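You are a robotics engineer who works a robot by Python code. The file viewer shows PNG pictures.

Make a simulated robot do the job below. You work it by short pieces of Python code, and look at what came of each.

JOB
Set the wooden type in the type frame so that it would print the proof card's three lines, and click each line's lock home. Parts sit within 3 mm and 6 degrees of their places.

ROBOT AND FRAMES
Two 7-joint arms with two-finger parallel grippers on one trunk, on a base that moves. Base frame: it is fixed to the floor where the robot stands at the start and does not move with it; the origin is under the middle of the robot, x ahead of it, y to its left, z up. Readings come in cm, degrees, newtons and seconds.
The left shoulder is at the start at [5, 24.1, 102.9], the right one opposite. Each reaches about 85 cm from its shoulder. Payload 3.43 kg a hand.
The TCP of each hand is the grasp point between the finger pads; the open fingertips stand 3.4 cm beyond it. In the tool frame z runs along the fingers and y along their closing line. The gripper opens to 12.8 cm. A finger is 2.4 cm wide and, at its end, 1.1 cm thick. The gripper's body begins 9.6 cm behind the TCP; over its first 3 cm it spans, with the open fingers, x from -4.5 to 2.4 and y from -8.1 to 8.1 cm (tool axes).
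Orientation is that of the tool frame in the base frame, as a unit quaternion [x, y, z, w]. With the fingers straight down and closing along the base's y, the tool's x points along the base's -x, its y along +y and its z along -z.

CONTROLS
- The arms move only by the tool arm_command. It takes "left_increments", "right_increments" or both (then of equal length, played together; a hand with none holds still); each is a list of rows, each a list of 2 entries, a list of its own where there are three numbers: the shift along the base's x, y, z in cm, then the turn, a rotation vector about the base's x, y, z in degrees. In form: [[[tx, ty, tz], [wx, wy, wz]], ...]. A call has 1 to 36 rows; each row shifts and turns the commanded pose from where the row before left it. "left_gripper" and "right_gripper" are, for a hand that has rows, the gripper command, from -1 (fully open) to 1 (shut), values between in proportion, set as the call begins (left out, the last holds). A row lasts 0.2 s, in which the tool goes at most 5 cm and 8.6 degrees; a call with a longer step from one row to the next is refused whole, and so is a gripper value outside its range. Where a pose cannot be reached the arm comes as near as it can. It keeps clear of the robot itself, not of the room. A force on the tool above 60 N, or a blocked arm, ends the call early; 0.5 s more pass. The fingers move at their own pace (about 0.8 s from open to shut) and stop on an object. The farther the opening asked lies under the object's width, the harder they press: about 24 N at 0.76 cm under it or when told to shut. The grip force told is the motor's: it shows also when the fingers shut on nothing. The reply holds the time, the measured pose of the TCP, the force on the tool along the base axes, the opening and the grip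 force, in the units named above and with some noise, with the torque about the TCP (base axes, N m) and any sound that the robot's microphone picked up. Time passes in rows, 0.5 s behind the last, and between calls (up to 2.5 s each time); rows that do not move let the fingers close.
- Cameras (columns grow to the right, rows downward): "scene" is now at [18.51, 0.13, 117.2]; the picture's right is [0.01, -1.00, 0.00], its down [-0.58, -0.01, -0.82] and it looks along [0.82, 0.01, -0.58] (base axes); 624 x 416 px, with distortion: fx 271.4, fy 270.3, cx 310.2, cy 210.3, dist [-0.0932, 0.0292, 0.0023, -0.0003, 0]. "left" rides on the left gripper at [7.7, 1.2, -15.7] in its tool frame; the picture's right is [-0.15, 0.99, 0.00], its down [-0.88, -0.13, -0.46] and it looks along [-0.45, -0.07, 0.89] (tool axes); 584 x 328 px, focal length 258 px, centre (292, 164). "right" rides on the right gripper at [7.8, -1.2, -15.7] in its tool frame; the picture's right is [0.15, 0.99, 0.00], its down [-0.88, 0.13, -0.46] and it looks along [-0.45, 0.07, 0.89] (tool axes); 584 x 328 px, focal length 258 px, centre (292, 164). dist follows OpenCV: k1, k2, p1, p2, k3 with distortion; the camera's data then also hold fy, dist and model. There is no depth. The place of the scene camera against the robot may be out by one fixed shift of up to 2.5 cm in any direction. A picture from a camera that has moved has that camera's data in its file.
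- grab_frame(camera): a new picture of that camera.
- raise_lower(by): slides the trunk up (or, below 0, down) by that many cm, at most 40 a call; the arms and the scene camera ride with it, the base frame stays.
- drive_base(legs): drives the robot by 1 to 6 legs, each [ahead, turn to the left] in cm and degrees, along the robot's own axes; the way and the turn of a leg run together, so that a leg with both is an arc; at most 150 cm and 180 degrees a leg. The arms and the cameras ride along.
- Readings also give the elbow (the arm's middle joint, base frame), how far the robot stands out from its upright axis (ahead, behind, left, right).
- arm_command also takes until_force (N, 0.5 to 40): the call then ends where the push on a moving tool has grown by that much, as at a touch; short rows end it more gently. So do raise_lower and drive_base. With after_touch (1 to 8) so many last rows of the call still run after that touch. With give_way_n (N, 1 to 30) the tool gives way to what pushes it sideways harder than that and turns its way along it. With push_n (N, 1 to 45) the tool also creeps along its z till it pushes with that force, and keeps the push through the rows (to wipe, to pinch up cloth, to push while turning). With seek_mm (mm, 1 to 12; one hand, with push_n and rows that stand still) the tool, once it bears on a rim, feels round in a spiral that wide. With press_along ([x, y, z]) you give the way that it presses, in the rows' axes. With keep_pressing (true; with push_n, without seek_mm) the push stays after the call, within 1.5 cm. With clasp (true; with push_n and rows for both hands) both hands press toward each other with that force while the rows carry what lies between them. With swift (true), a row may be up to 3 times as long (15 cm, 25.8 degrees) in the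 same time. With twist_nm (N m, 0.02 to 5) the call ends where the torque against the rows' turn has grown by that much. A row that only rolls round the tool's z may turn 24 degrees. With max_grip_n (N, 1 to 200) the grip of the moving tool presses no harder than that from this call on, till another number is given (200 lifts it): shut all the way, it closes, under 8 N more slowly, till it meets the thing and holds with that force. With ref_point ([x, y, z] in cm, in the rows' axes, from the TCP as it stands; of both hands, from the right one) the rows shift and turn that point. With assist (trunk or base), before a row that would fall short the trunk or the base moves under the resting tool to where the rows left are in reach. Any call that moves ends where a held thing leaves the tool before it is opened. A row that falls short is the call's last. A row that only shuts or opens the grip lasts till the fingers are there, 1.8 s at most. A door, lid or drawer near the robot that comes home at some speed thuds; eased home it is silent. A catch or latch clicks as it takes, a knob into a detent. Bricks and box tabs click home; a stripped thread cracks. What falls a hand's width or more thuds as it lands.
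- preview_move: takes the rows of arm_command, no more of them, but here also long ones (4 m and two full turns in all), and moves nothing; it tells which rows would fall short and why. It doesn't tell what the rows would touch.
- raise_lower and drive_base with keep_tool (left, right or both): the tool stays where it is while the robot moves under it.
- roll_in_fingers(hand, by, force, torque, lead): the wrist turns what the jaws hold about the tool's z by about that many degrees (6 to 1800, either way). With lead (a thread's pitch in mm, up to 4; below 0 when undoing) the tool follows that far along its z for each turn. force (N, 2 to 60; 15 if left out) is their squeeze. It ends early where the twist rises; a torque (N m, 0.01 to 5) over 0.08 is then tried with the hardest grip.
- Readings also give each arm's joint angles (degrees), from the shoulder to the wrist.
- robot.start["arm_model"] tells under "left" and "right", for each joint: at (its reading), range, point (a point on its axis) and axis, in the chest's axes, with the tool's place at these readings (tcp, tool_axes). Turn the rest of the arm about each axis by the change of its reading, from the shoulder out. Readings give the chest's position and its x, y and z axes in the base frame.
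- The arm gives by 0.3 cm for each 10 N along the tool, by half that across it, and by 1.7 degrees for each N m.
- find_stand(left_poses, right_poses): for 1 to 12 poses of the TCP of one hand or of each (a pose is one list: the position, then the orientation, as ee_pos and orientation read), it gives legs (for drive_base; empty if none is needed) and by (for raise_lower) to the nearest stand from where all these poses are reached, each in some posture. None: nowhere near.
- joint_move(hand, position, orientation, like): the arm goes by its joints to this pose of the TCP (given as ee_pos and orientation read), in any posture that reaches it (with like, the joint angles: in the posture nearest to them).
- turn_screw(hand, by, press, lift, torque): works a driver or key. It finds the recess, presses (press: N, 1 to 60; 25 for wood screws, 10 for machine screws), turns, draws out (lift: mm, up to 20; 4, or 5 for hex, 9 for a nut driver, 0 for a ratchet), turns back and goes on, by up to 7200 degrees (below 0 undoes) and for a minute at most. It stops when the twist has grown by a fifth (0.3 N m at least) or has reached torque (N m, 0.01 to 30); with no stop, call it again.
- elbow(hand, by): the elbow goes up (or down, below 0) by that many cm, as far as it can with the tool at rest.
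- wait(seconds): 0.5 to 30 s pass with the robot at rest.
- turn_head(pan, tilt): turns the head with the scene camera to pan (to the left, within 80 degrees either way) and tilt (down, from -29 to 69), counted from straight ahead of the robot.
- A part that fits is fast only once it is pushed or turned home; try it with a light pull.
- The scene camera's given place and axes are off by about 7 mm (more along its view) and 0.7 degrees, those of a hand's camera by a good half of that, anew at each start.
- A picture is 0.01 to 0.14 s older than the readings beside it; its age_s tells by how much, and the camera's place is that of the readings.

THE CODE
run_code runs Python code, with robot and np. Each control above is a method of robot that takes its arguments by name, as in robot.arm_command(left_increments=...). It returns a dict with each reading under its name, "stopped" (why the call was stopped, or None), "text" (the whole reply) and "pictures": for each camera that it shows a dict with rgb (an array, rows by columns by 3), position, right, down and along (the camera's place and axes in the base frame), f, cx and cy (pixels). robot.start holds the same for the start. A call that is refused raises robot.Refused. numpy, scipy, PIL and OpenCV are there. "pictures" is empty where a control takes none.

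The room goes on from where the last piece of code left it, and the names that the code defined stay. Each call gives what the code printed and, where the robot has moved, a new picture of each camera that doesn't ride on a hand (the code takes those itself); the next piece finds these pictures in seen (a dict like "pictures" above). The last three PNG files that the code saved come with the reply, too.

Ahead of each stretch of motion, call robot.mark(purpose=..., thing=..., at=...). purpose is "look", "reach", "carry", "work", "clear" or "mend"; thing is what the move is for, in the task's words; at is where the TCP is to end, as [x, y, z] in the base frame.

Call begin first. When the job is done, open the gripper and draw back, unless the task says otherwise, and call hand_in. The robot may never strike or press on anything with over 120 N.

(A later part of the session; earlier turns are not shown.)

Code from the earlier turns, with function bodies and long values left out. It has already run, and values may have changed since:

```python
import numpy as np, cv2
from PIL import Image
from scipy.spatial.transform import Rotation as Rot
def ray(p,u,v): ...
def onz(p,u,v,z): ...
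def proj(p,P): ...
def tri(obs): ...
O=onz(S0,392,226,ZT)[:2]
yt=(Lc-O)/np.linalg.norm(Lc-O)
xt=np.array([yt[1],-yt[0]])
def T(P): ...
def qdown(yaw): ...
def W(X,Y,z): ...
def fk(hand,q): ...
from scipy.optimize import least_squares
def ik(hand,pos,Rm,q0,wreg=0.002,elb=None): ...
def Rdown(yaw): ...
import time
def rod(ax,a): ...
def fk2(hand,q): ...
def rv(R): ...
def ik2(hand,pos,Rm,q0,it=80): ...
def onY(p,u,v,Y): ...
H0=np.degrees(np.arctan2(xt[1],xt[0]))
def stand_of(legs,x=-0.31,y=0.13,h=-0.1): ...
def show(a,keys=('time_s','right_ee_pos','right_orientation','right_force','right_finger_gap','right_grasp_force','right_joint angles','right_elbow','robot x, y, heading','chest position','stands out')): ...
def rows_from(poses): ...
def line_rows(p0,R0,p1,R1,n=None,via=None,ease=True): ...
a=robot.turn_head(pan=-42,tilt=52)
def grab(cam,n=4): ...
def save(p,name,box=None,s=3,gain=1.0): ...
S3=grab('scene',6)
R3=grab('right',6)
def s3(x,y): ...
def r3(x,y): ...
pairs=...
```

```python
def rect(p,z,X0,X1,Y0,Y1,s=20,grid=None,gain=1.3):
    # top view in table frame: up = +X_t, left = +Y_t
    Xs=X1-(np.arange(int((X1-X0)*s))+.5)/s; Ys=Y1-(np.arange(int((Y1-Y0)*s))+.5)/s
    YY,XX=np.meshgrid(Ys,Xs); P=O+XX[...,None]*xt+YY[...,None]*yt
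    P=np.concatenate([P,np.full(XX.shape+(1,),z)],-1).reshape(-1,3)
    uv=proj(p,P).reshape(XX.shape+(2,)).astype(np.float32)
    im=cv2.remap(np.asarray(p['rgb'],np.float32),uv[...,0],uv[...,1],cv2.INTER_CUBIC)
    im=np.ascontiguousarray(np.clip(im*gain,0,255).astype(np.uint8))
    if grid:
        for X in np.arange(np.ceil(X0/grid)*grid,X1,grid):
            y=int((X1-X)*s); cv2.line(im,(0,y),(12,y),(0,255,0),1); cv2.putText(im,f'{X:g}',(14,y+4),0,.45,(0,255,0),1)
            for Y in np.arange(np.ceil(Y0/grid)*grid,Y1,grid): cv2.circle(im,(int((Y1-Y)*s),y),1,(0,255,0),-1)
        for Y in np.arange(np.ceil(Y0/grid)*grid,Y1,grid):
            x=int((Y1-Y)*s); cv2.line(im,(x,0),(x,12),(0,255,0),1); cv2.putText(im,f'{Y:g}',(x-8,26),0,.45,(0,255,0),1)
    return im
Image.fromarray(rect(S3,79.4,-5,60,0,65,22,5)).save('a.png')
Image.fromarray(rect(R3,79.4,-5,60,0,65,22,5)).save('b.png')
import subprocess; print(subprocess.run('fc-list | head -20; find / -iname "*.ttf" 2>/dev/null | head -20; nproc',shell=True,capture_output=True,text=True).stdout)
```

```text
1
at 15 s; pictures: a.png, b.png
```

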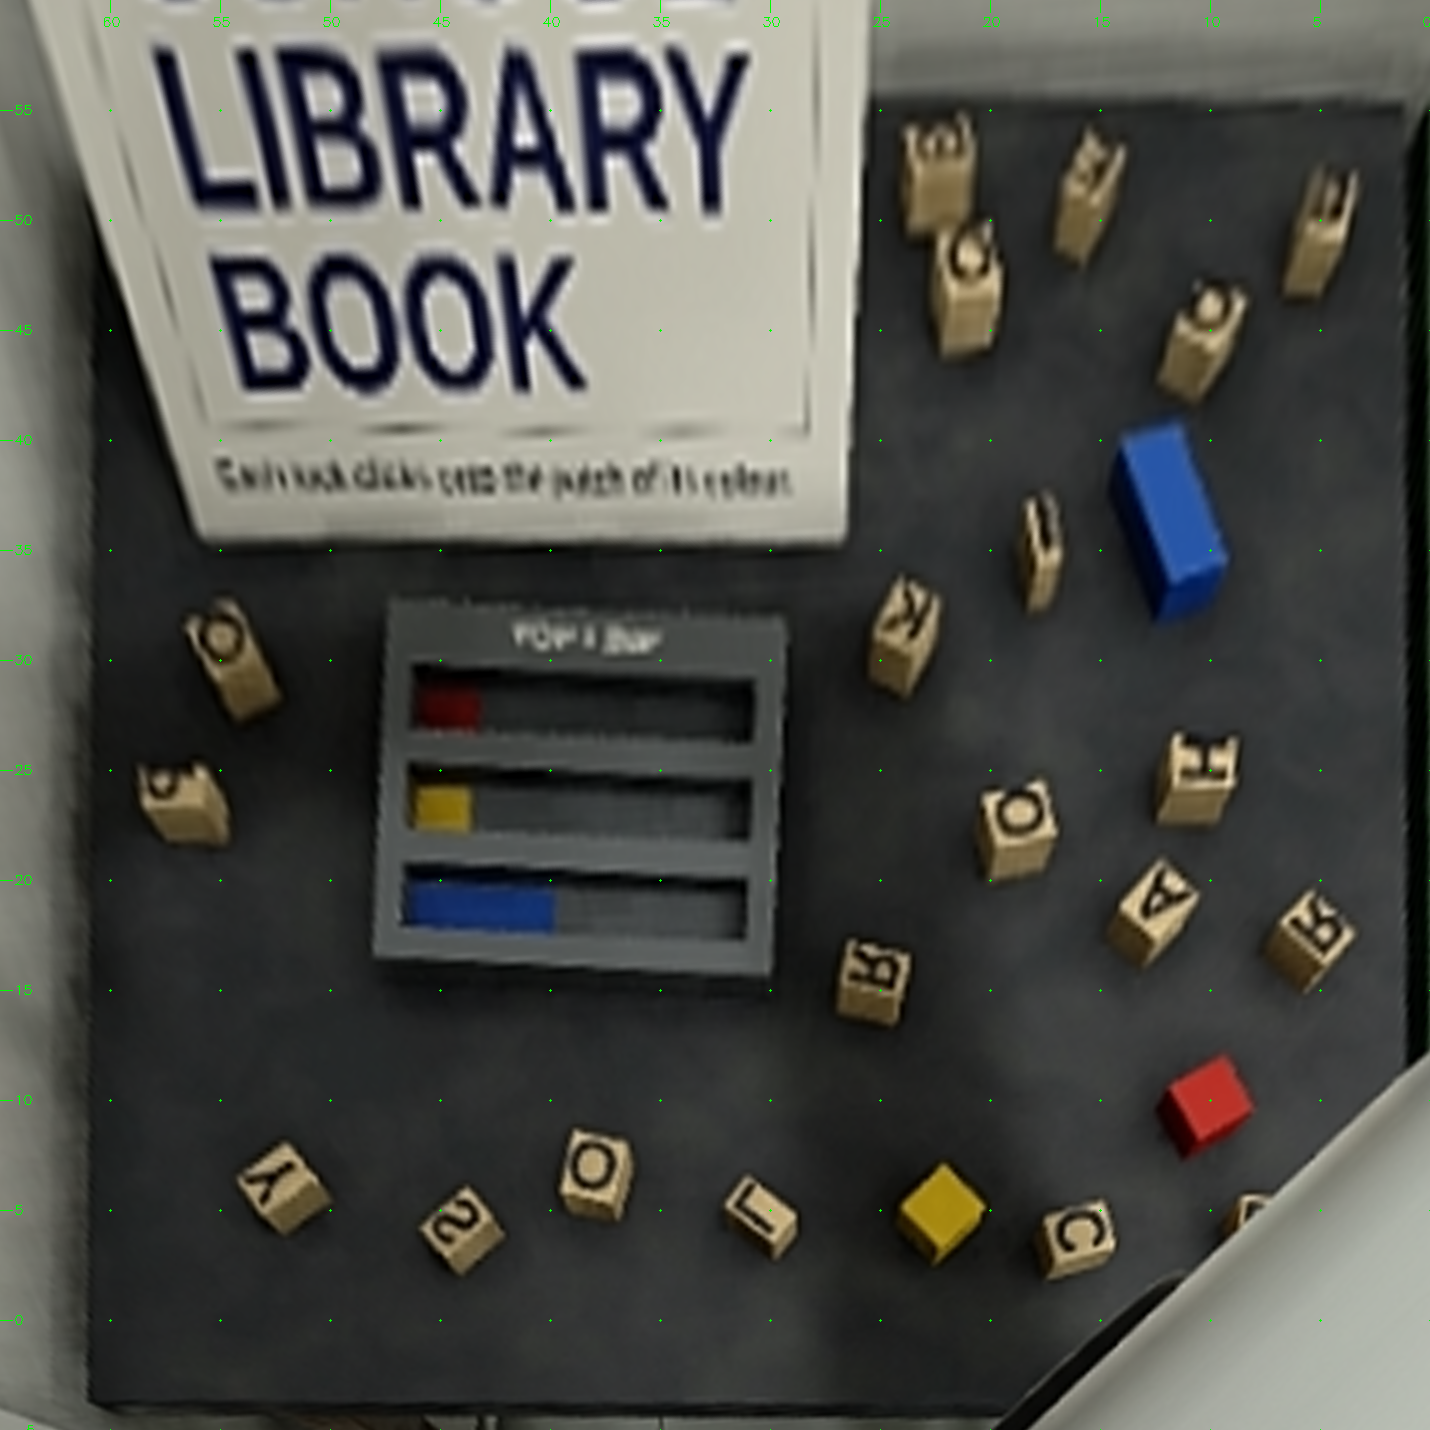

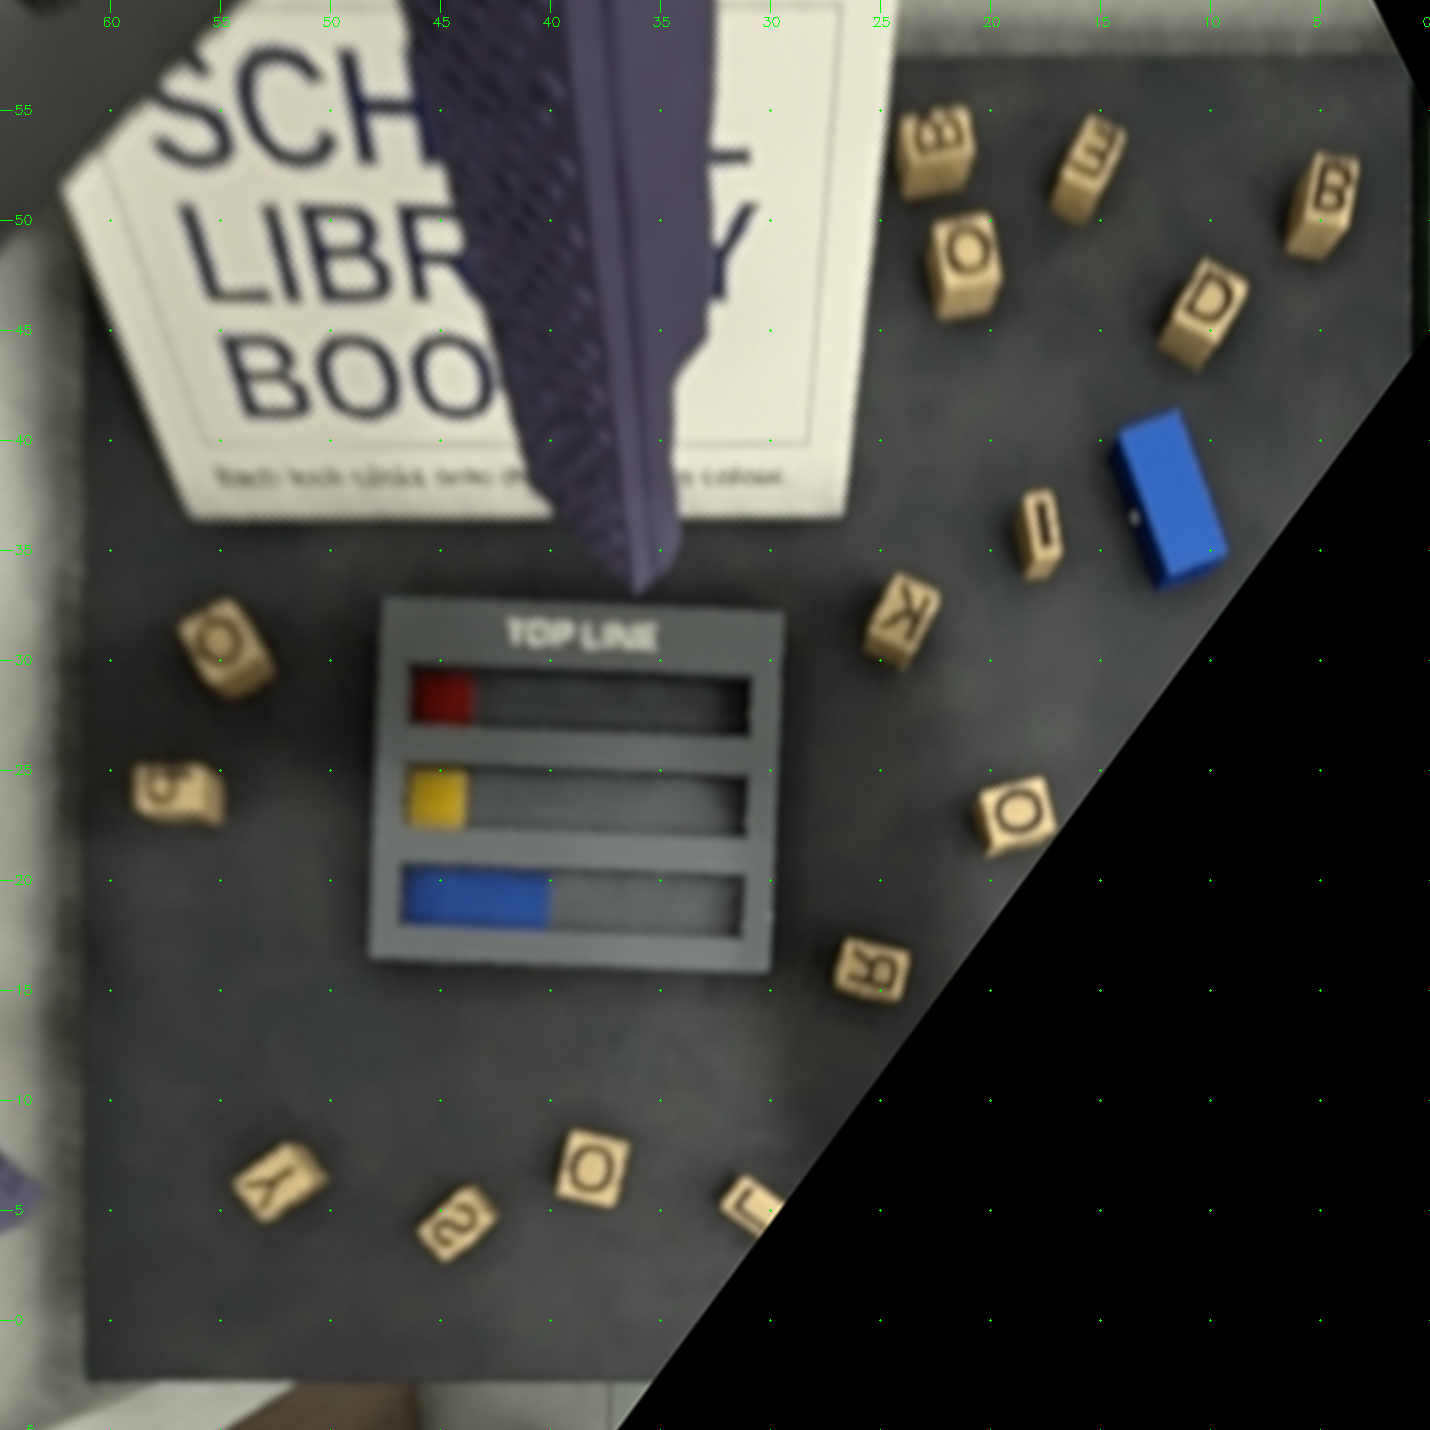

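```python
LOG=[]; VIEWS={'R3':R3}
def Wp(X,Y,z): return np.array(W(X,Y,z))
def Rx(xdir,tilt=None):
    # fingers down, tool x toward table angle xdir; tilt = rotation vector (deg, base axes)
    R=Rdown(xdir+H0+180)
    return R if tilt is None else Rot.from_rotvec(np.radians(tilt)).as_matrix()@R
def pose(a=None):
    a=a or ST['a']; return np.array(a['right_ee_pos'],float),Rot.from_quat(a['right_orientation']).as_matrix()
def xdir_of(R): return np.degrees(np.arctan2(R[1,0],R[0,0]))-H0
def wrap(d): return (d+180)%360-180
def gcmd(gap): return float(np.clip(1-2*gap/12.8,-1,1))
ST={'a':a,'yaw':-135.}
def brief(a):
    p,R=pose(a); ST['yaw']+=wrap(xdir_of(R)-ST['yaw'])
    print(f"t={a['time_s']} stop={a['stopped']} T={T(p).round(2)} z={p[2]:.2f} xdir={ST['yaw']:.1f} lean={np.degrees(np.arccos(-R[2,2])):.1f} F={a['right_force']} M={a['right_torque']} gap={a['right_finger_gap']} grip={a['right_grasp_force']} q={a['right_joint angles']} elb={T(a['right_elbow']).round(0)},{a['right_elbow'][2]:.0f}")
    for ln in a['text'].split('\n'):
        if ln.split(':')[0] not in robot.start and not ln.startswith('left joints'): print('  >>',ln)
def cmd(rows,**k):
    a=robot.arm_command(right_increments=rows,**k); ST['a']=a; LOG.append(a); brief(a); return a
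def sstep(t,t0,t1,r=0.3):
    # trapezoid speed profile 0..1
    if t1<=t0: return float(t>=t1)
    s=np.clip((t-t0)/(t1-t0),0,1); v=1/(1-r)
    return v*s*s/(2*r) if s<r else (1-v*(1-s)**2/(2*r) if s>1-r else v*(s-r/2))
def travel(p1,yaw1,ztop=None,tilt0=None,tilt1=None,lead=0,tail=0,nup=3,ndown=3,via=None,vmax=4.2,wmax=8.2,p0=None,R0=None,yaw0=None):
    if p0 is None: p0,R0=pose(); yaw0=ST['yaw']
    p1=np.array(p1,float)
    t0=np.degrees(rv(R0@Rx(yaw0).T)); t1=np.zeros(3) if tilt1 is None else np.array(tilt1,float)
    for n in range(2,60):
        N=lead+n+tail; poses=[]
        for k in range(N+1):
            s=sstep(k,lead,lead+n,min(0.3,2.5/n)); p=p0+(p1-p0)*s
            if via is not None: p=p+np.array(via)*4*s*(1-s)
            if ztop is not None:
                p[2]=p0[2]+(ztop-p0[2])*sstep(k,0,min(nup,N))+(p1[2]-ztop)*sstep(k,max(N-ndown,0),N)
            poses.append((p,Rx(yaw0+(yaw1-yaw0)*s,t0+(t1-t0)*s)))
        poses[0]=(p0,R0); rows=rows_from(poses)
        if max(np.linalg.norm(r[0]) for r in rows)<=vmax and max(np.linalg.norm(r[1]) for r in rows)<=wmax: break
    return rows
def pv(rows):
    t=robot.preview_move(right_increments=rows)['text']; print('preview',len(rows),t); return t.startswith('every row')
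def view(name,n=4):
    p=grab('right',n); p['a']=ST['a']; VIEWS[name]=p; return p
R3['a']=a
rows=travel(Wp(8,41,100),-138)
if pv(rows):
    robot.mark(purpose='reach',thing='type S',at=Wp(4.4,44.2,82).round(1).tolist())
    cmd(rows,right_gripper=gcmd(5.0))
    save(view('v1'),'a.png',gain=1.3); S4=grab('scene'); save(S4,'b.png',gain=1.3)
```

```text
preview 7 every row is in reach
t=16.7 stop=None T=[ 7.89 41.11] z=99.90 xdir=-137.8 lean=0.1 F=[-0.6, 0.7, 0.1] M=[-0.05, 0.03, 0.02] gap=5.0 grip=0.1 q=[106.0, 42.8, -98.2, 114.8, -78.2, 87.8, -106.4] elb=[19. 14.],125
  >> right joints allow a turn about the tool's z of: [290.0, -60.0]
at 17 s; pictures: scene, a.png, b.png
```

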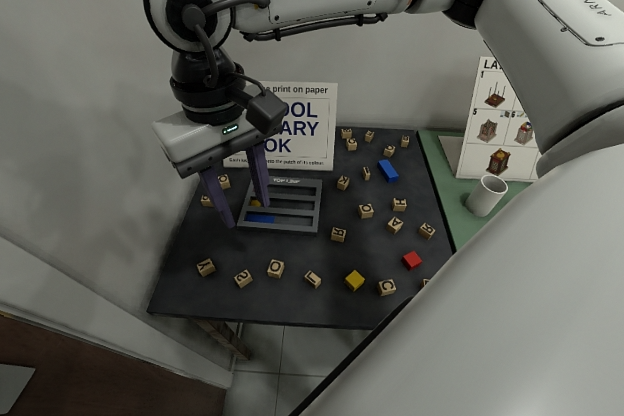

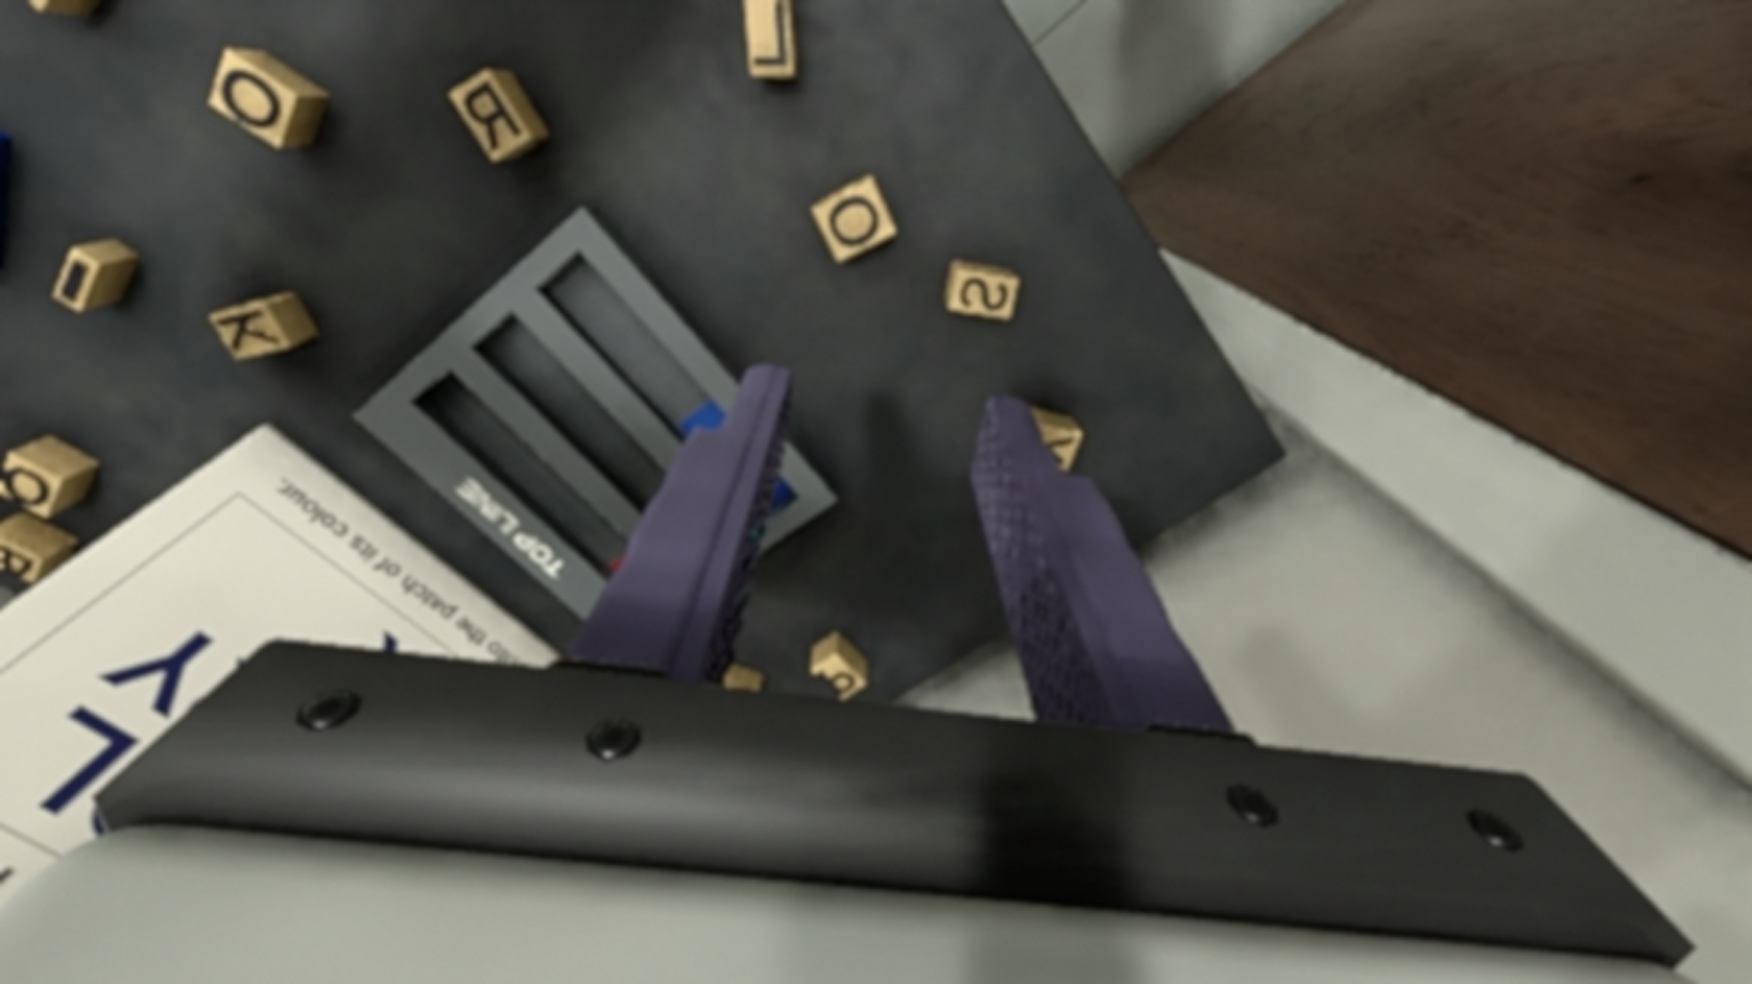

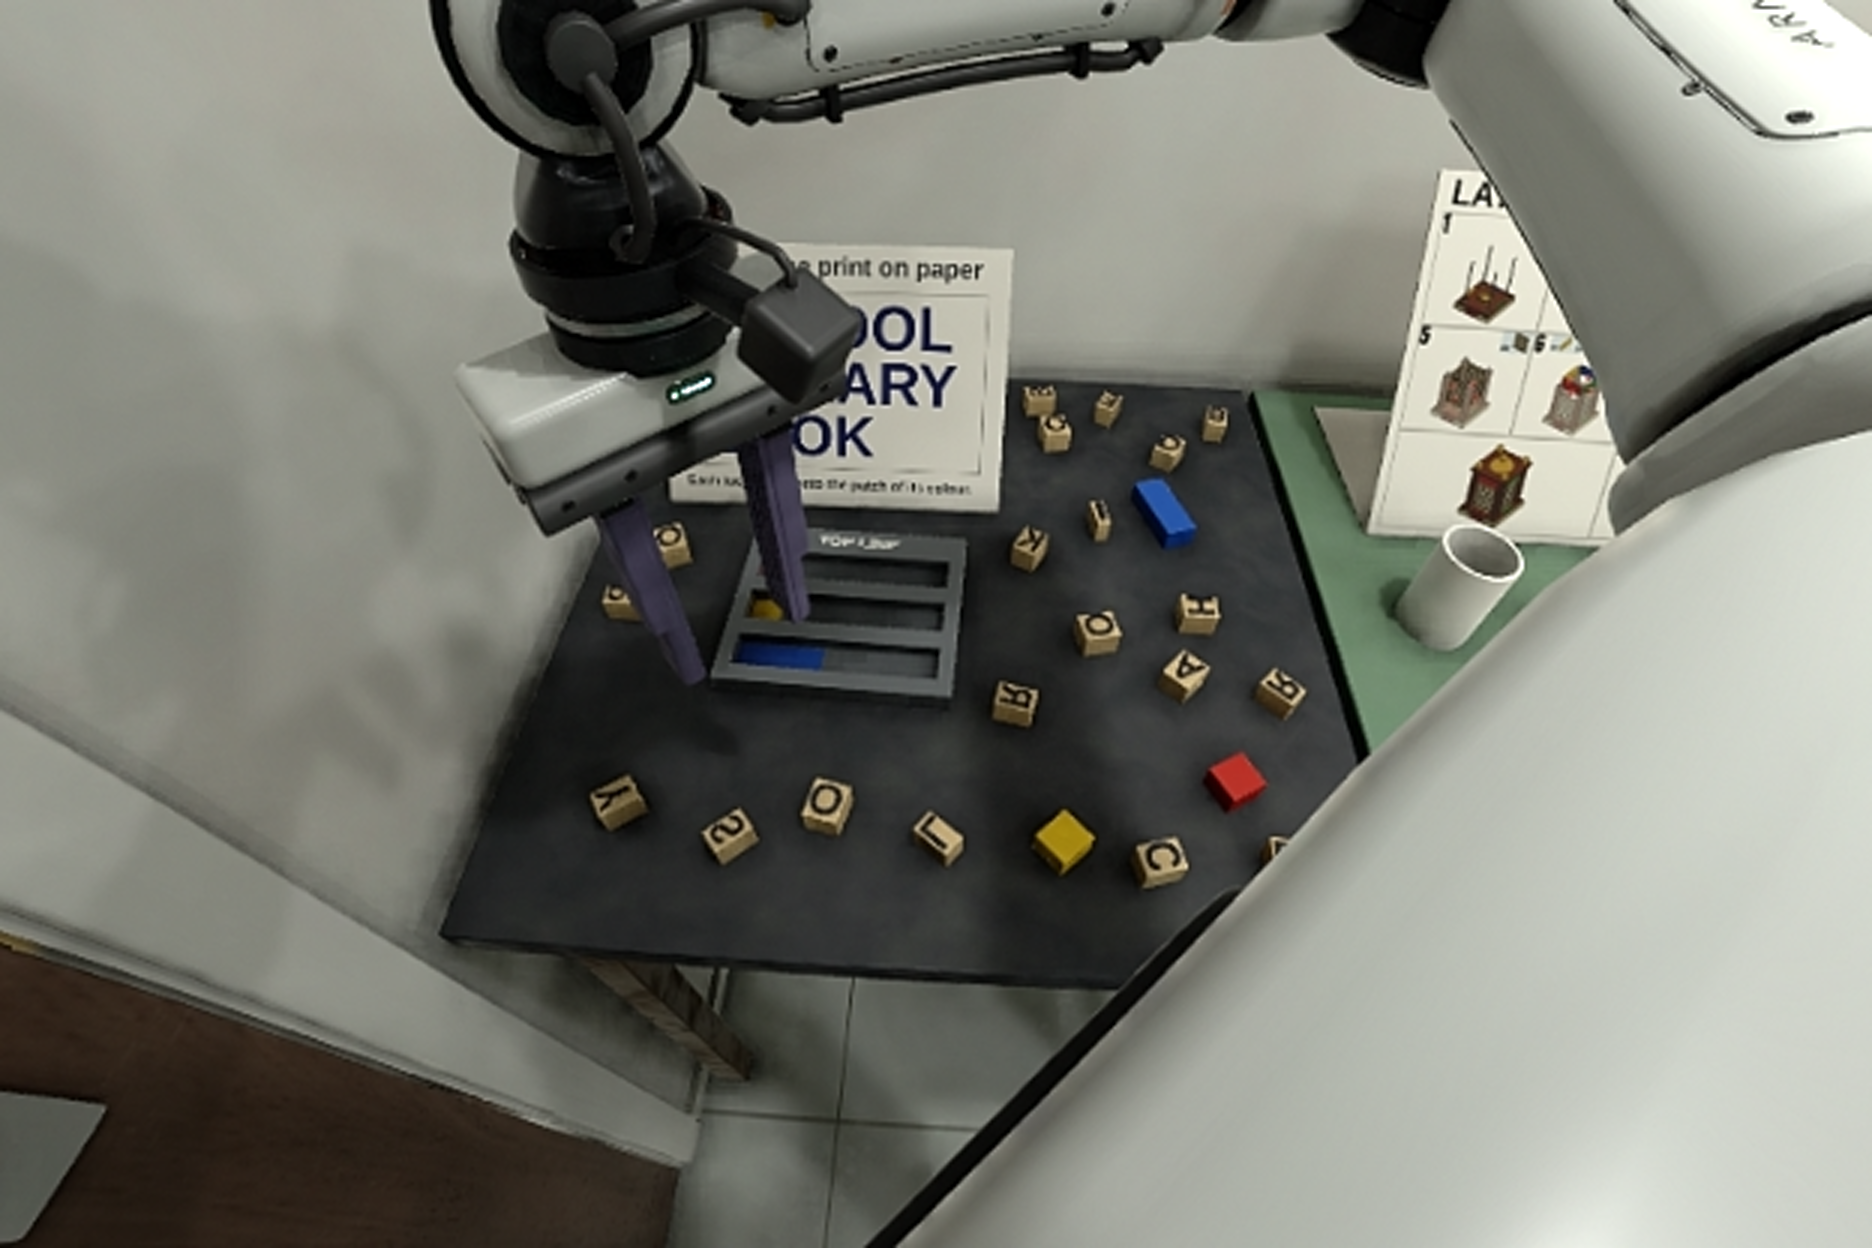

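```python
def x3(x,y): return ((x+.5)/3-.5,(y+.5)/3-.5)
V1=VIEWS['v1']
for k,(r_,v_) in dict(S=((1537,298),(984,294)),O1=((1412,215),(853,221)),K=((775,300),(245,329)),fFR=((1140,186),(583,206)),fBR=((866,401),(353,414)),fFL=((1369,521),(838,500)),tFL=((1838,495),(1285,454))).items():
    X,e=tri([(R3,*r3(*r_)),(V1,*x3(*v_))]); print(k,T(X).round(2),X[2].round(2),e)
c=[onz(V1,*x3(*q),79.6) for q in [(950,261),(1020,270),(1014,321),(946,313)]]
print([T(q).round(2) for q in c]); d=T(c[1])+T(c[2])-T(c[0])-T(c[3]); print(np.degrees(np.arctan2(d[1],d[0])),np.linalg.norm(d)/2)
cS=T(np.mean(c,0)); yawS=np.degrees(np.arctan2(d[1],d[0]))+90-360; print(cS,yawS)
rows=travel(Wp(cS[0],cS[1],86.3),yawS)
if pv(rows):
    cmd(rows); save(view('v2'),'a.png',gain=1.3)
```

```text
S [ 4.42 44.02] 81.04 [array([0.1, 0. ]), array([-0.1, -0. ])]
O1 [ 6.96 38.02] 80.68 [array([0.1, 0.1]), array([-0.1, -0.1])]
K [31.74 23.97] 80.46 [array([-0. , -0.1]), array([0.1, 0.2])]
fFR [15.76 30.15] 79.87 [array([0.1, 0.2]), array([-0.1, -0.2])]
fBR [31.96 29.43] 79.91 [array([-0.,  0.]), array([-0.,  0.])]
fFL [16.27 47.92] 80.63 [array([-0.1, -0. ]), array([0.1, 0.1])]
tFL [-2.77 60.93] 79.21 [array([-0.3,  0.1]), array([ 0.5, -0.1])]
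[array([ 4.8 , 42.22]), array([ 2.57, 44.56]), array([ 4.12, 46.31]), array([ 6.36, 44.  ])]
133.8472566971623 3.222645841517647
[ 4.4594157  44.27151398] -136.1527433028377
preview 5 every row is in reach
t=18.3 stop=None T=[ 4.34 44.01] z=86.43 xdir=-136.2 lean=0.2 F=[0.4, 0.1, 0.4] M=[0.02, 0.01, 0.0] gap=5.0 grip=0.0 q=[90.6, 33.2, -105.8, 111.4, -95.2, 75.5, -99.9] elb=[19. 19.],118
  >> right joints allow a turn about the tool's z of: [270.0, -70.0]
at 18 s; pictures: scene, a.png
```

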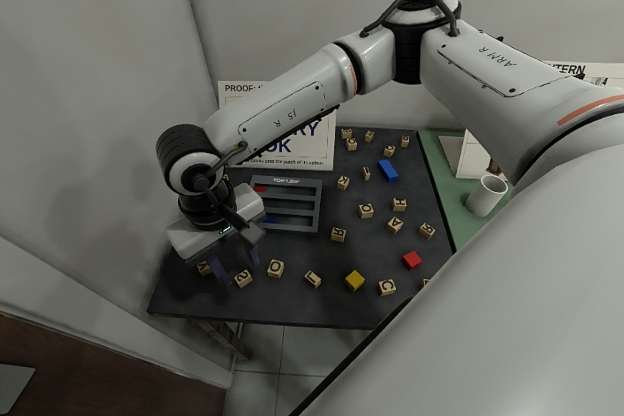

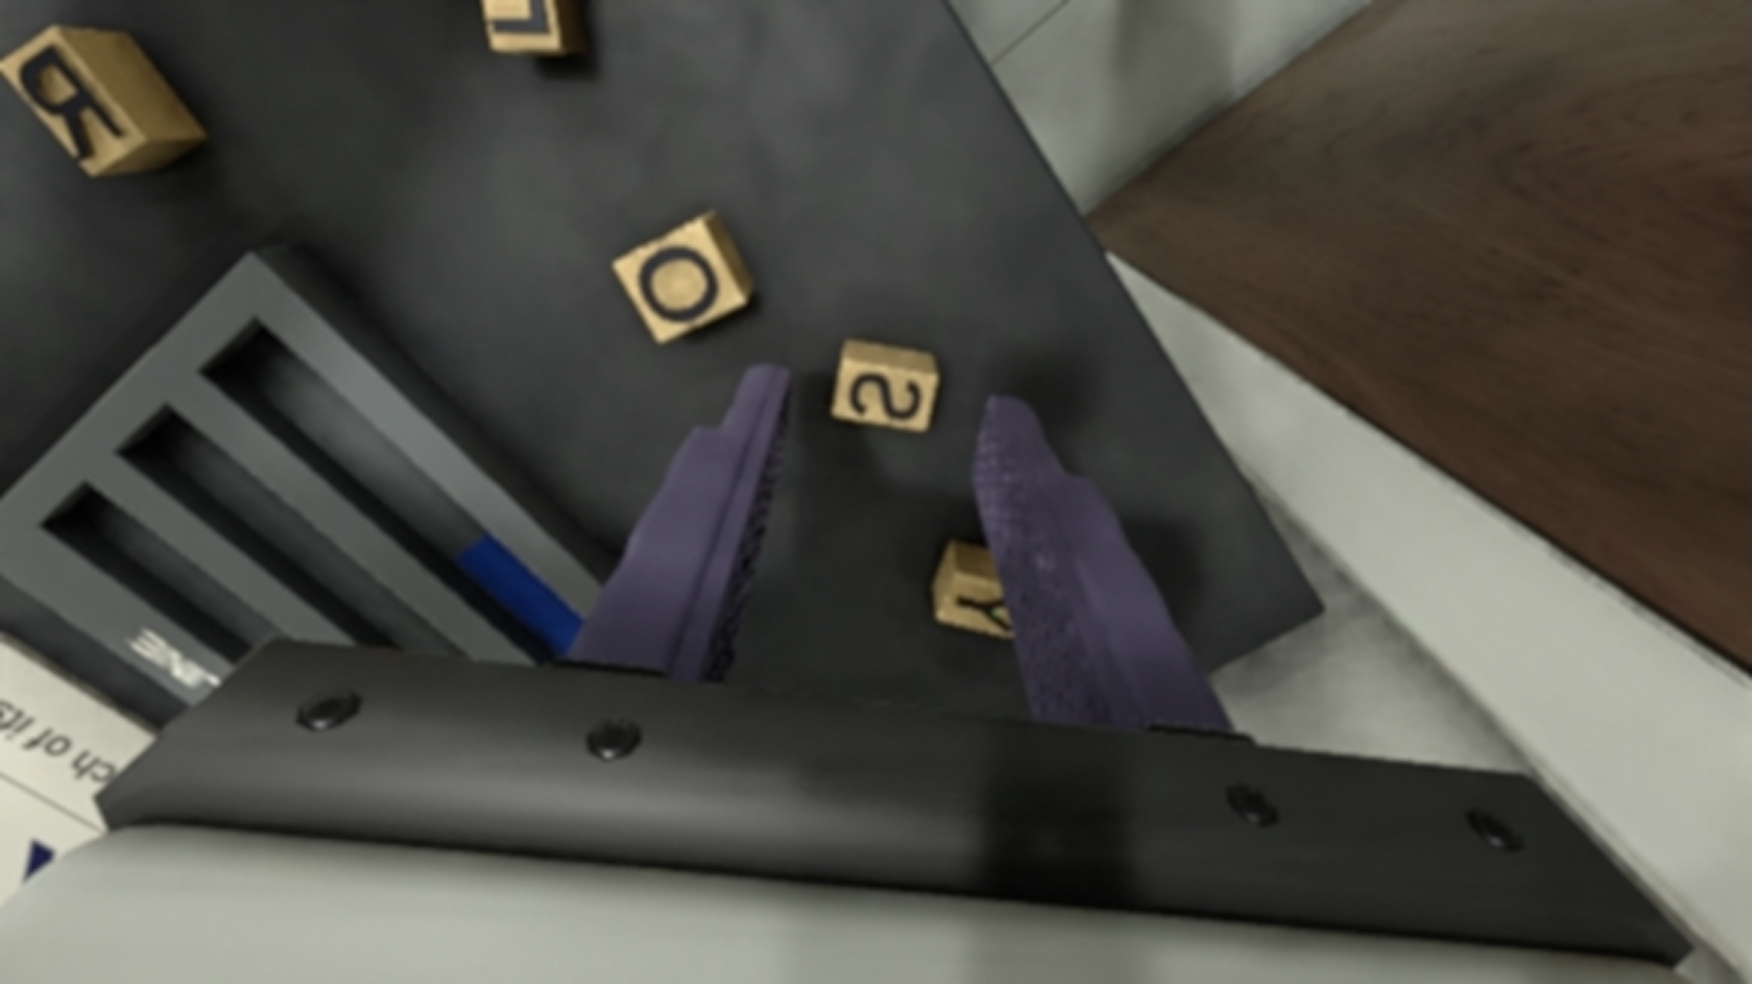

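```python
from scipy.ndimage import map_coordinates, gaussian_filter
V2=VIEWS['v2']
E3=np.array([[xt[0],yt[0],0],[xt[1],yt[1],0],[0,0,1.]]); O3_=np.array([O[0],O[1],0])
def t2w(P): return np.asarray(P)@E3.T+O3_
def w2t(P): return (np.asarray(P)-O3_)@E3
def lin(p):
    if 'lin' not in p: p['lin']=(np.asarray(p['rgb'],np.float32)/255)**2.2
    return p['lin']
def camT(p,dc=np.zeros(6),dv=np.zeros(6)):
    # camera in table frame with mount error dc (camera axes: shift cm, rot deg) and view error dv
    R=np.stack([p['right'],p['down'],p['along']],1); U,_,Vt=np.linalg.svd(R); R=E3.T@U@Vt; c=w2t(p['position'])
    d=dc+dv
    return c+R@d[:3], R@cv2.Rodrigues(np.radians(d[3:]))[0]
def projT(p,cam,P):
    Q=(np.atleast_2d(P)-cam[0])@cam[1]; x=Q[:,0]/Q[:,2]; y=Q[:,1]/Q[:,2]
    if p.get('dist') is not None:
        k1,k2,p1,p2,k3=p['dist']; r2=x*x+y*y; s=1+k1*r2+k2*r2**2
        x,y=x*s+2*p1*x*y+p2*(r2+2*x*x), y*s+p1*(r2+2*y*y)+2*p2*x*y
    return np.stack([p['cx']+PP+p['f']*x,p['cy']+PP+p.get('fy',p['f'])*y],-1)
PP=-0.5
def backT(p,cam,u,v,z):
    q=dict(p); q.update(position=cam[0],right=cam[1][:,0],down=cam[1][:,1],along=cam[1][:,2]); return onz(q,u-PP,v-PP,z)
def R2(a): a=np.radians(a); return np.array([[np.cos(a),-np.sin(a),0],[np.sin(a),np.cos(a),0],[0,0,1]])
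BC=np.array([[1,1,1],[-1,1,1],[-1,-1,1],[1,-1,1],[1,1,0],[-1,1,0],[-1,-1,0],[1,-1,0]],float)
BN=np.array([[0,0,1],[0,1,0],[-1,0,0],[0,-1,0],[1,0,0],[0,0,-1]],float)
BE=[(0,1,0,1),(1,2,0,2),(2,3,0,3),(3,0,0,4),(4,5,5,1),(5,6,5,2),(6,7,5,3),(7,4,5,4),(1,5,1,2),(2,6,2,3),(3,7,3,4),(0,4,4,1)]
def boxpts(X,Y,phi,w,d,z0,h): return (BC*[d/2,w/2,h])@R2(phi).T+[X,Y,z0]
def gripmask(p):
    rgb=np.asarray(p['rgb'],np.float32); m=np.zeros(rgb.shape[:2],np.uint8)
    if p.get('dist') is not None: return m>0
    g=gaussian_filter(rgb,(1,1,0)); pur=(g[...,2]>g[...,1]*1.13+2)&(g[...,0]>g[...,1]*1.02)
    m[pur]=1
    cv2.fillPoly(m,[np.array([(0,280),(28,266),(88,211),(510,255),(584,325),(584,328),(0,328)],np.int32)],1)
    return cv2.dilate(m,np.ones((5,5),np.uint8))>0
def edge_search(img,mask,a,b,inward,rng,lo=.15,hi=.85,step=1.5,minstep=.01):
    L=np.linalg.norm(b-a); n=int(L*(hi-lo)/step)
    if n<1: return []
    t=(b-a)/L; nr=np.array([-t[1],t[0]]); nr*=np.sign(nr@inward)
    ss=np.linspace(lo,hi,n+1); ds=np.arange(-rng-1.5,rng+1.51,.25)
    C=a+ss[:,None]*(b-a); G=C[:,None]+ds[None,:,None]*nr
    H,Wd=img.shape; out=[]
    prof=map_coordinates(img,[G[...,1],G[...,0]],order=3,prefilter=False,mode='nearest'); mk=map_coordinates(mask.astype(np.uint8),[G[...,1],G[...,0]],order=0,cval=1)
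    for s,c,pr,m in zip(ss,C,prof,mk):
        if m[np.abs(ds)<=1.5].any() or not(2<c[0]<Wd-3 and 2<c[1]<H-3): continue
        g=pr[4:]-pr[:-4]; dd=ds[2:-2]; k=np.argmax(g*np.exp(-dd**2/(2*(1.5*rng)**2)))
        k=max(1,min(len(g)-2,k))
        while 1<k<len(g)-2 and max(g[k-1],g[k+1])>g[k]: k+=1 if g[k+1]>g[k-1] else -1
        if abs(dd[k])>rng or g[k]<minstep: continue
        den=g[k-1]-2*g[k]+g[k+1]
        if den>=0: continue
        out.append((s,c+(dd[k]+.125*(g[k-1]-g[k+1])/den)*nr,nr))
    return out
from scipy.ndimage import spline_filter
def chan(p,kind):
    key='ch_'+kind
    if key not in p:
        L=lin(p); c={'wood':L[...,0]-L[...,2]*0.8,'grey':L.mean(-1),'red':L[...,0]-L[...,1],'yellow':L[...,0]-L[...,2],'blue':L[...,2]-L[...,0]}[kind]
        p[key]=spline_filter(gaussian_filter(c.astype(float),.5),3)
    if 'mask' not in p: p['mask']=gripmask(p)
    return p[key]
def box_edges(p,cam,P,kind,rng,toponly=False):
    ctr=P.mean(0); ax=[(P[0]-P[1]),(P[0]-P[3]),(P[0]-P[4])]; A=np.array([v/np.linalg.norm(v) for v in ax])
    uv=projT(p,cam,P); out=[]; img=chan(p,kind)
    if ((P-cam[0])@cam[1][:,2]).min()<3: return out
    for i,j,f1,f2 in BE:
        v=cam[0]-(P[i]+P[j])/2; v/=np.linalg.norm(v); d1=BN[f1]@A@v; d2=BN[f2]@A@v
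        if d1*d2>0: continue
        if toponly and f1!=0: continue
        # skip silhouettes whose visible face is a sliver
        vis=f1 if d1>0 else f2
        e=uv[j]-uv[i]; L=np.linalg.norm(e)
        if L<4: continue
        nrm=np.array([-e[1],e[0]])/L; fv=[k for k in range(8) if (BC[k]*[1,1,2]-[0,0,1])@BN[vis]>0]
        if np.abs((uv[fv]-uv[i])@nrm).max()<3.0: continue
        for s,q,nr in edge_search(img,p['mask'],uv[i],uv[j],uv.mean(0)-uv[i],rng,minstep=.006): out.append((i,j,s,q[0],q[1],nr[0],nr[1]))
    return out
# frame: origin at the middle slot's centre; a = toward the top line, b = to the left
def framepts(F):
    X,Y,phi,z,Ls,ds,pitch,af,an,bl,br=F; pts=[(af,bl),(-an,bl),(-an,-br),(af,-br)]
    for k in(1,0,-1): pts+=[(k*pitch+ds/2,Ls/2),(k*pitch-ds/2,Ls/2),(k*pitch-ds/2,-Ls/2),(k*pitch+ds/2,-Ls/2)]
    return np.c_[np.array(pts),np.zeros(16)]@R2(phi).T+[X,Y,z]
def frame_edges(p,cam,P,rng):
    uv=projT(p,cam,P); img=chan(p,'grey'); out=[]
    if 'fmask' not in p:
        g=gaussian_filter(np.asarray(p['rgb'],np.float32),(.7,.7,0)); col=(g.max(-1)-g.min(-1))>0.28*g.max(-1)+3
        p['fmask']=p['mask']|(cv2.dilate(col.astype(np.uint8),np.ones((5,5),np.uint8))>0)
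    for r in range(4):
        c=uv[4*r:4*r+4].mean(0)
        for k in range(4):
            i,j=4*r+k,4*r+(k+1)%4; inw=(c-uv[i])*(1 if r==0 else -1); L=np.linalg.norm(uv[i]-uv[j])
            if L>900: continue
            m=min(.25,3/L)
            for s,q,nr in edge_search(img,p['fmask'],uv[i],uv[j],inw,rng,m,1-m,step=4 if L>60 else 2,minstep=.006): out.append((i,j,s,q[0],q[1],nr[0],nr[1]))
    return out
def eres(p,cam,P,M):
    i=M[:,0].astype(int);j=M[:,1].astype(int)
    uv=projT(p,cam,P[i]+(P[j]-P[i])*M[:,2:3]); e=projT(p,cam,P[i]+(P[j]-P[i])*(M[:,2:3]+.01))-uv
    e/=np.linalg.norm(e,axis=1)[:,None]; d=M[:,3:5]-uv; r=d[:,1]*e[:,0]-d[:,0]*e[:,1]
    return r
def overlay(p,cam,objs,name,box=None,s=3,gain=1.3,pts=None):
    im=np.clip(np.asarray(p['rgb'])*gain,0,255).astype(np.uint8); box=box or (0,0,im.shape[1],im.shape[0])
    im=cv2.resize(im[box[1]:box[3],box[0]:box[2]],None,fx=s,fy=s,interpolation=cv2.INTER_CUBIC)
    f=lambda q:tuple(np.clip(np.round(((q-box[:2])+.5)*s*16-8),-1e7,1e7).astype(int).tolist())
    for P in objs:
        if ((P-cam[0])@cam[1][:,2]).min()<1: continue
        uv=projT(p,cam,P); ed=[e[:2] for e in BE] if len(P)==8 else [(4*r+k,4*r+(k+1)%4) for r in range(len(P)//4) for k in range(4)]
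        for i,j in ed: cv2.line(im,f(uv[i]),f(uv[j]),(0,255,0),1,cv2.LINE_AA,4)
    if pts is not None:
        for q in pts: cv2.circle(im,f(np.array(q)),24,(255,0,0),-1,cv2.LINE_AA,4)
    if name: Image.fromarray(im).save(name)
    return im
# start: point bundle from hand-picked corners
obs={'S':[('R3',r3(1537,298)),('v1',x3(984,294)),('v2',x3(886,396)),('S3',s3(612,992))],
'O1':[('R3',r3(1412,215)),('v1',x3(853,221)),('v2',x3(678,283)),('S3',s3(812,935))],
'R1':[('R3',r3(1065,92)),('v1',x3(491,116)),('v2',x3(68,105)),('S3',s3(1195,730))],
'fFR':[('R3',r3(1140,186)),('v1',x3(583,206)),('v2',x3(252,251)),('S3',s3(1064,735))],
's3a':[('R3',r3(1133,238)),('v1',x3(580,253)),('v2',x3(257,317))],
's3b':[('R3',r3(1081,274)),('v1',x3(538,288)),('v2',x3(200,373))],
's2b':[('R3',r3(1006,335)),('v1',x3(473,347)),('v2',x3(116,453))],
's1b':[('R3',r3(932,388)),('v1',x3(411,403)),('v2',x3(42,526))],
'fBR':[('R3',r3(866,401)),('v1',x3(353,414)),('S3',s3(1097,418))],
'fFL':[('R3',r3(1369,521)),('v1',x3(838,500)),('S3',s3(582,692))],
'tFL':[('R3',r3(1838,495)),('v1',x3(1285,454)),('v2',x3(1325,608)),('S3',s3(40,1210))],
'K':[('R3',r3(775,300)),('v1',x3(245,329)),('S3',s3(1221,414))],
'O2':[('R3',r3(826,60)),('v1',x3(251,100)),('S3',s3(1360,588))],
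'I':[('R3',r3(607,238)),('v1',x3(74,283)),('S3',s3(1359,360))],
'O3':[('R3',r3(500,467)),('v1',x3(26,488)),('S3',s3(1272,185))],
'cardBR':[('R3',r3(762,411)),('v1',x3(266,424)),('S3',s3(1160,361))]}
VIEWS['S3']=S3; names=list(obs)
X0=np.array([w2t(tri([(VIEWS[v],*q) for v,q in obs[k]])[0]) for k in names])
vn=['R3','v1','v2','S3']
def res(x):
    dc,ds=x[:6],x[6:12]; dv=x[12:36].reshape(4,6); X=x[36:].reshape(-1,3); r=[]
    cams={v:camT(VIEWS[v],ds if v[0]=='S' else dc,dv[i]) for i,v in enumerate(vn)}
    for k,P in zip(names,X):
        for v,q in obs[k]: r+=list((projT(VIEWS[v],cams[v],P)[0]-q)/.4)
    return np.r_[r,dc/[.25,.25,.3,.3,.3,.3],ds/[1,1,1,.6,.6,.6],(dv/[.05,.05,.05,.08,.08,.08]).ravel()]
s=least_squares(res,np.r_[np.zeros(36),X0.ravel()]); print(s.cost*2,len(s.fun)-len(s.x)); print(s.x[:6].round(2),s.x[6:12].round(2)); print(s.x[12:36].reshape(4,6).round(2))
cov=np.linalg.inv(s.jac.T@s.jac); sd=np.sqrt(np.diag(cov)); print(sd[:12].round(2))
for k,P,e in zip(names,s.x[36:].reshape(-1,3),sd[36:].reshape(-1,3)): print(k,P.round(2),e.round(2))
DC,DS=s.x[:6].copy(),s.x[6:12].copy()
```

```text
47.92344567357306 58
[-0.03 -0.04 -0.06  0.11  0.24  0.1 ] [-0.5   0.15  0.12  0.38  0.02 -0.19]
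[[-0.01  0.    0.   -0.02 -0.02  0.03]
 [ 0.05 -0.01 -0.02  0.03  0.07 -0.03]
 [-0.03  0.    0.01 -0.01 -0.04  0.01]
 [-0.    0.    0.    0.01  0.   -0.  ]]
[0.24 0.24 0.29 0.17 0.19 0.24 0.39 0.38 0.31 0.31 0.34 0.27]
S [ 4.12 44.23 80.75] [0.27 0.28 0.37]
O1 [ 6.7  38.18 80.42] [0.27 0.27 0.36]
R1 [15.6  25.68 80.42] [0.28 0.29 0.32]
fFR [15.5  30.31 79.92] [0.28 0.29 0.32]
s3a [17.02 31.52 80.03] [0.28 0.29 0.32]
s3b [19.8  31.39 80.02] [0.29 0.29 0.32]
s2b [24.28 31.22 80.  ] [0.29 0.3  0.33]
s1b [28.88 31.03 79.86] [0.3  0.31 0.33]
fBR [31.76 29.54 79.72] [0.33 0.32 0.4 ]
fFL [16.07 48.1  80.35] [0.3  0.3  0.41]
tFL [-3.3  61.85 78.14] [0.29 0.32 0.37]
K [31.34 24.17 80.59] [0.33 0.32 0.39]
O2 [22.79 19.01 80.09] [0.31 0.31 0.37]
I [35.46 18.09 80.35] [0.34 0.34 0.39]
O3 [47.89 21.38 80.1 ] [0.38 0.37 0.41]
cardBR [36.6  26.84 78.57] [0.35 0.34 0.41]
at 18 s; pictures: none, as the robot has not moved
```

```python
PC=dict(S=[4.1,44.2,-46,1.9],O1=[6.7,38.15,-10,2.4],R1=[15.6,25.6,-100,2.1],K=[31.4,24.2,65,2.1],O2=[22.8,19.0,-75,2.4],I=[35.5,18.1,7,1.1],L1=[4.9,30.8,-125,1.7],Y=[5.8,52.4,123,2.1],O3=[47.9,21.4,100,2.4])
G=dict(z0=77.7,h=2.6,d=2.8)
F=np.array([23.15,38.8,-2.3,79.95,15.2,2.85,4.55,9.0,7.5,9.0,9.0])
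DV={}
def pbox(k,pc=None,g=None):
    g=g or G; X,Y,phi,w=(pc if pc is not None else PC[k]); return boxpts(X,Y,phi,w,g['d'],g['z0'],g['h'])
def cam_of(v): p=VIEWS[v]; return camT(p,DS if v[0]=='S' else DC,DV.get(v,np.zeros(6)))
from scipy.sparse import lil_matrix
def bundle(use,rngs=(3,2,1.5),sig=.35,verbose=True):
    # use: {view:[object names, 'F' for the frame]}
    global DC,DS,F
    vs=list(use); ks=sorted({k for v in vs for k in use[v] if k!='F'})
    for rng in rngs:
        M={}
        for v in vs:
            p=VIEWS[v];cam=cam_of(v)
            for k in use[v]:
                m=frame_edges(p,cam,framepts(F),rng) if k=='F' else box_edges(p,cam,pbox(k),'wood',rng)
                if len(m)>3: M[v,k]=np.array(m)
        x0=np.r_[DC,DS,G['z0'],G['h'],G['d'],F,np.concatenate([DV.get(v,np.zeros(6)) for v in vs]),np.array([PC[k] for k in ks]).ravel()]
        o1=26;o2=o1+6*len(vs)
        def un(x): return x[:6],x[6:12],dict(z0=x[12],h=x[13],d=x[14]),x[15:26],x[o1:o2].reshape(-1,6),x[o2:].reshape(-1,4)
        def res(x):
            dc,ds,g,f,dv,pc=un(x); cams={v:camT(VIEWS[v],ds if v[0]=='S' else dc,dv[i]) for i,v in enumerate(vs)}
            Ps={k:pbox(k,pc[i],g) for i,k in enumerate(ks)}; Ps['F']=framepts(f)
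            r=np.concatenate([eres(VIEWS[v],cams[v],Ps[k],m) for (v,k),m in M.items()])/sig
            r=np.sign(r)*np.sqrt(np.log1p(r*r))*.6
            return np.r_[r,dc/[.25,.25,.3,.3,.3,.3],ds/[1,1,1,.6,.6,.6],(dv/[.04,.04,.04,.07,.07,.07]).ravel(),(x[12:26]-x0[12:26])/2,(x[o2:]-x0[o2:])/np.tile([1,1,20,1],len(ks))]
        s=least_squares(res,x0,x_scale='jac',max_nfev=15)
        dc,ds,g,f,dv,pc=un(s.x); DC,DS,F=dc.copy(),ds.copy(),f.copy(); G.update(g)
        for i,v in enumerate(vs): DV[v]=dv[i].copy()
        for i,k in enumerate(ks): PC[k]=pc[i].copy()
    sd=np.sqrt(np.diag(np.linalg.inv(s.jac.T@s.jac)))
    if verbose:
        print('DC',DC.round(2),'sd',sd[:6].round(2),'DS',DS.round(2)); print({k:round(float(v),3) for k,v in G.items()},sd[12:15].round(2)); print('F',F.round(2),sd[15:19].round(2))
        for k in ks: print(k,np.round(PC[k],2))
        for v in vs: print(v,DV[v].round(2),{k:(len(m),float(np.median(np.abs(eres(VIEWS[v],cam_of(v),framepts(F) if k=='F' else pbox(k),m))).round(2))) for (vv,k),m in M.items() if vv==v})
    return M
USE={'R3':['F','S','O1','R1','K','O2','I','Y','O3'],'v1':['F','S','O1','R1','K','O2','I','L1'],'v2':['F','S','O1','R1','Y'],'S3':['F','S','O1','R1','K','O2','L1','Y']}
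t0=time.time(); M=bundle(USE); print(time.time()-t0)
overlay(V2,cam_of('v2'),[pbox(k) for k in PC]+[framepts(F)],'a.png',(0,0,380,240),5,pts=np.concatenate([m[:,3:5] for (v,k),m in M.items() if v=='v2']))
overlay(V1,cam_of('v1'),[pbox(k) for k in PC]+[framepts(F)],'b.png',(0,0,380,240),5);
```

```text
DC [-0.04 -0.07 -0.03  0.05  0.08  0.1 ] sd [0.2  0.21 0.27 0.1  0.13 0.21] DS [-0.27 -0.13 -0.24  0.2  -0.07 -0.21]
{'z0': 77.913, 'h': 2.134, 'd': 2.766} [0.29 0.03 0.02]
F [23.42 38.74 -2.35 79.84 15.39  2.92  4.51  8.81  7.4   9.16  8.86] [0.21 0.78 0.24 0.29]
I [35.75 17.76  8.03  1.08]
K [31.66 23.73 63.31  2.76]
L1 [   5.01   30.6  -129.45    1.45]
O1 [  6.84  38.21 -13.18   2.33]
O2 [ 22.87  18.91 -75.     2.4 ]
O3 [ 48.    21.38 100.14   2.86]
R1 [  15.82   25.44 -103.04    1.93]
S [  4.3   44.36 -48.18   1.76]
Y [  6.23  52.54 125.29   1.95]
R3 [-0.01  0.01  0.01 -0.04 -0.04  0.01] {'F': (161, 0.1), 'S': (12, 0.07), 'O1': (14, 0.34), 'R1': (13, 0.14), 'K': (17, 0.09), 'O2': (16, 0.17), 'I': (18, 0.16), 'Y': (11, 0.11), 'O3': (24, 0.14)}
v1 [ 0.04 -0.01 -0.03  0.01  0.06 -0.  ] {'F': (210, 0.09), 'S': (17, 0.1), 'O1': (19, 0.18), 'R1': (39, 0.1), 'K': (33, 0.12), 'O2': (47, 0.19), 'I': (38, 0.11), 'L1': (12, 0.14)}
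v2 [-0.03 -0.    0.02  0.04 -0.02 -0.  ] {'F': (265, 0.1), 'S': (42, 0.13), 'O1': (48, 0.11), 'R1': (75, 0.12), 'Y': (30, 0.08)}
S3 [-0. -0. -0.  0. -0. -0.] {'F': (150, 0.12), 'S': (20, 0.13), 'O1': (20, 0.21), 'R1': (18, 0.19), 'K': (14, 0.14), 'O2': (19, 0.23), 'L1': (16, 0.2), 'Y': (20, 0.07)}
18.045217037200928
at 18 s; pictures: a.png, b.png
```

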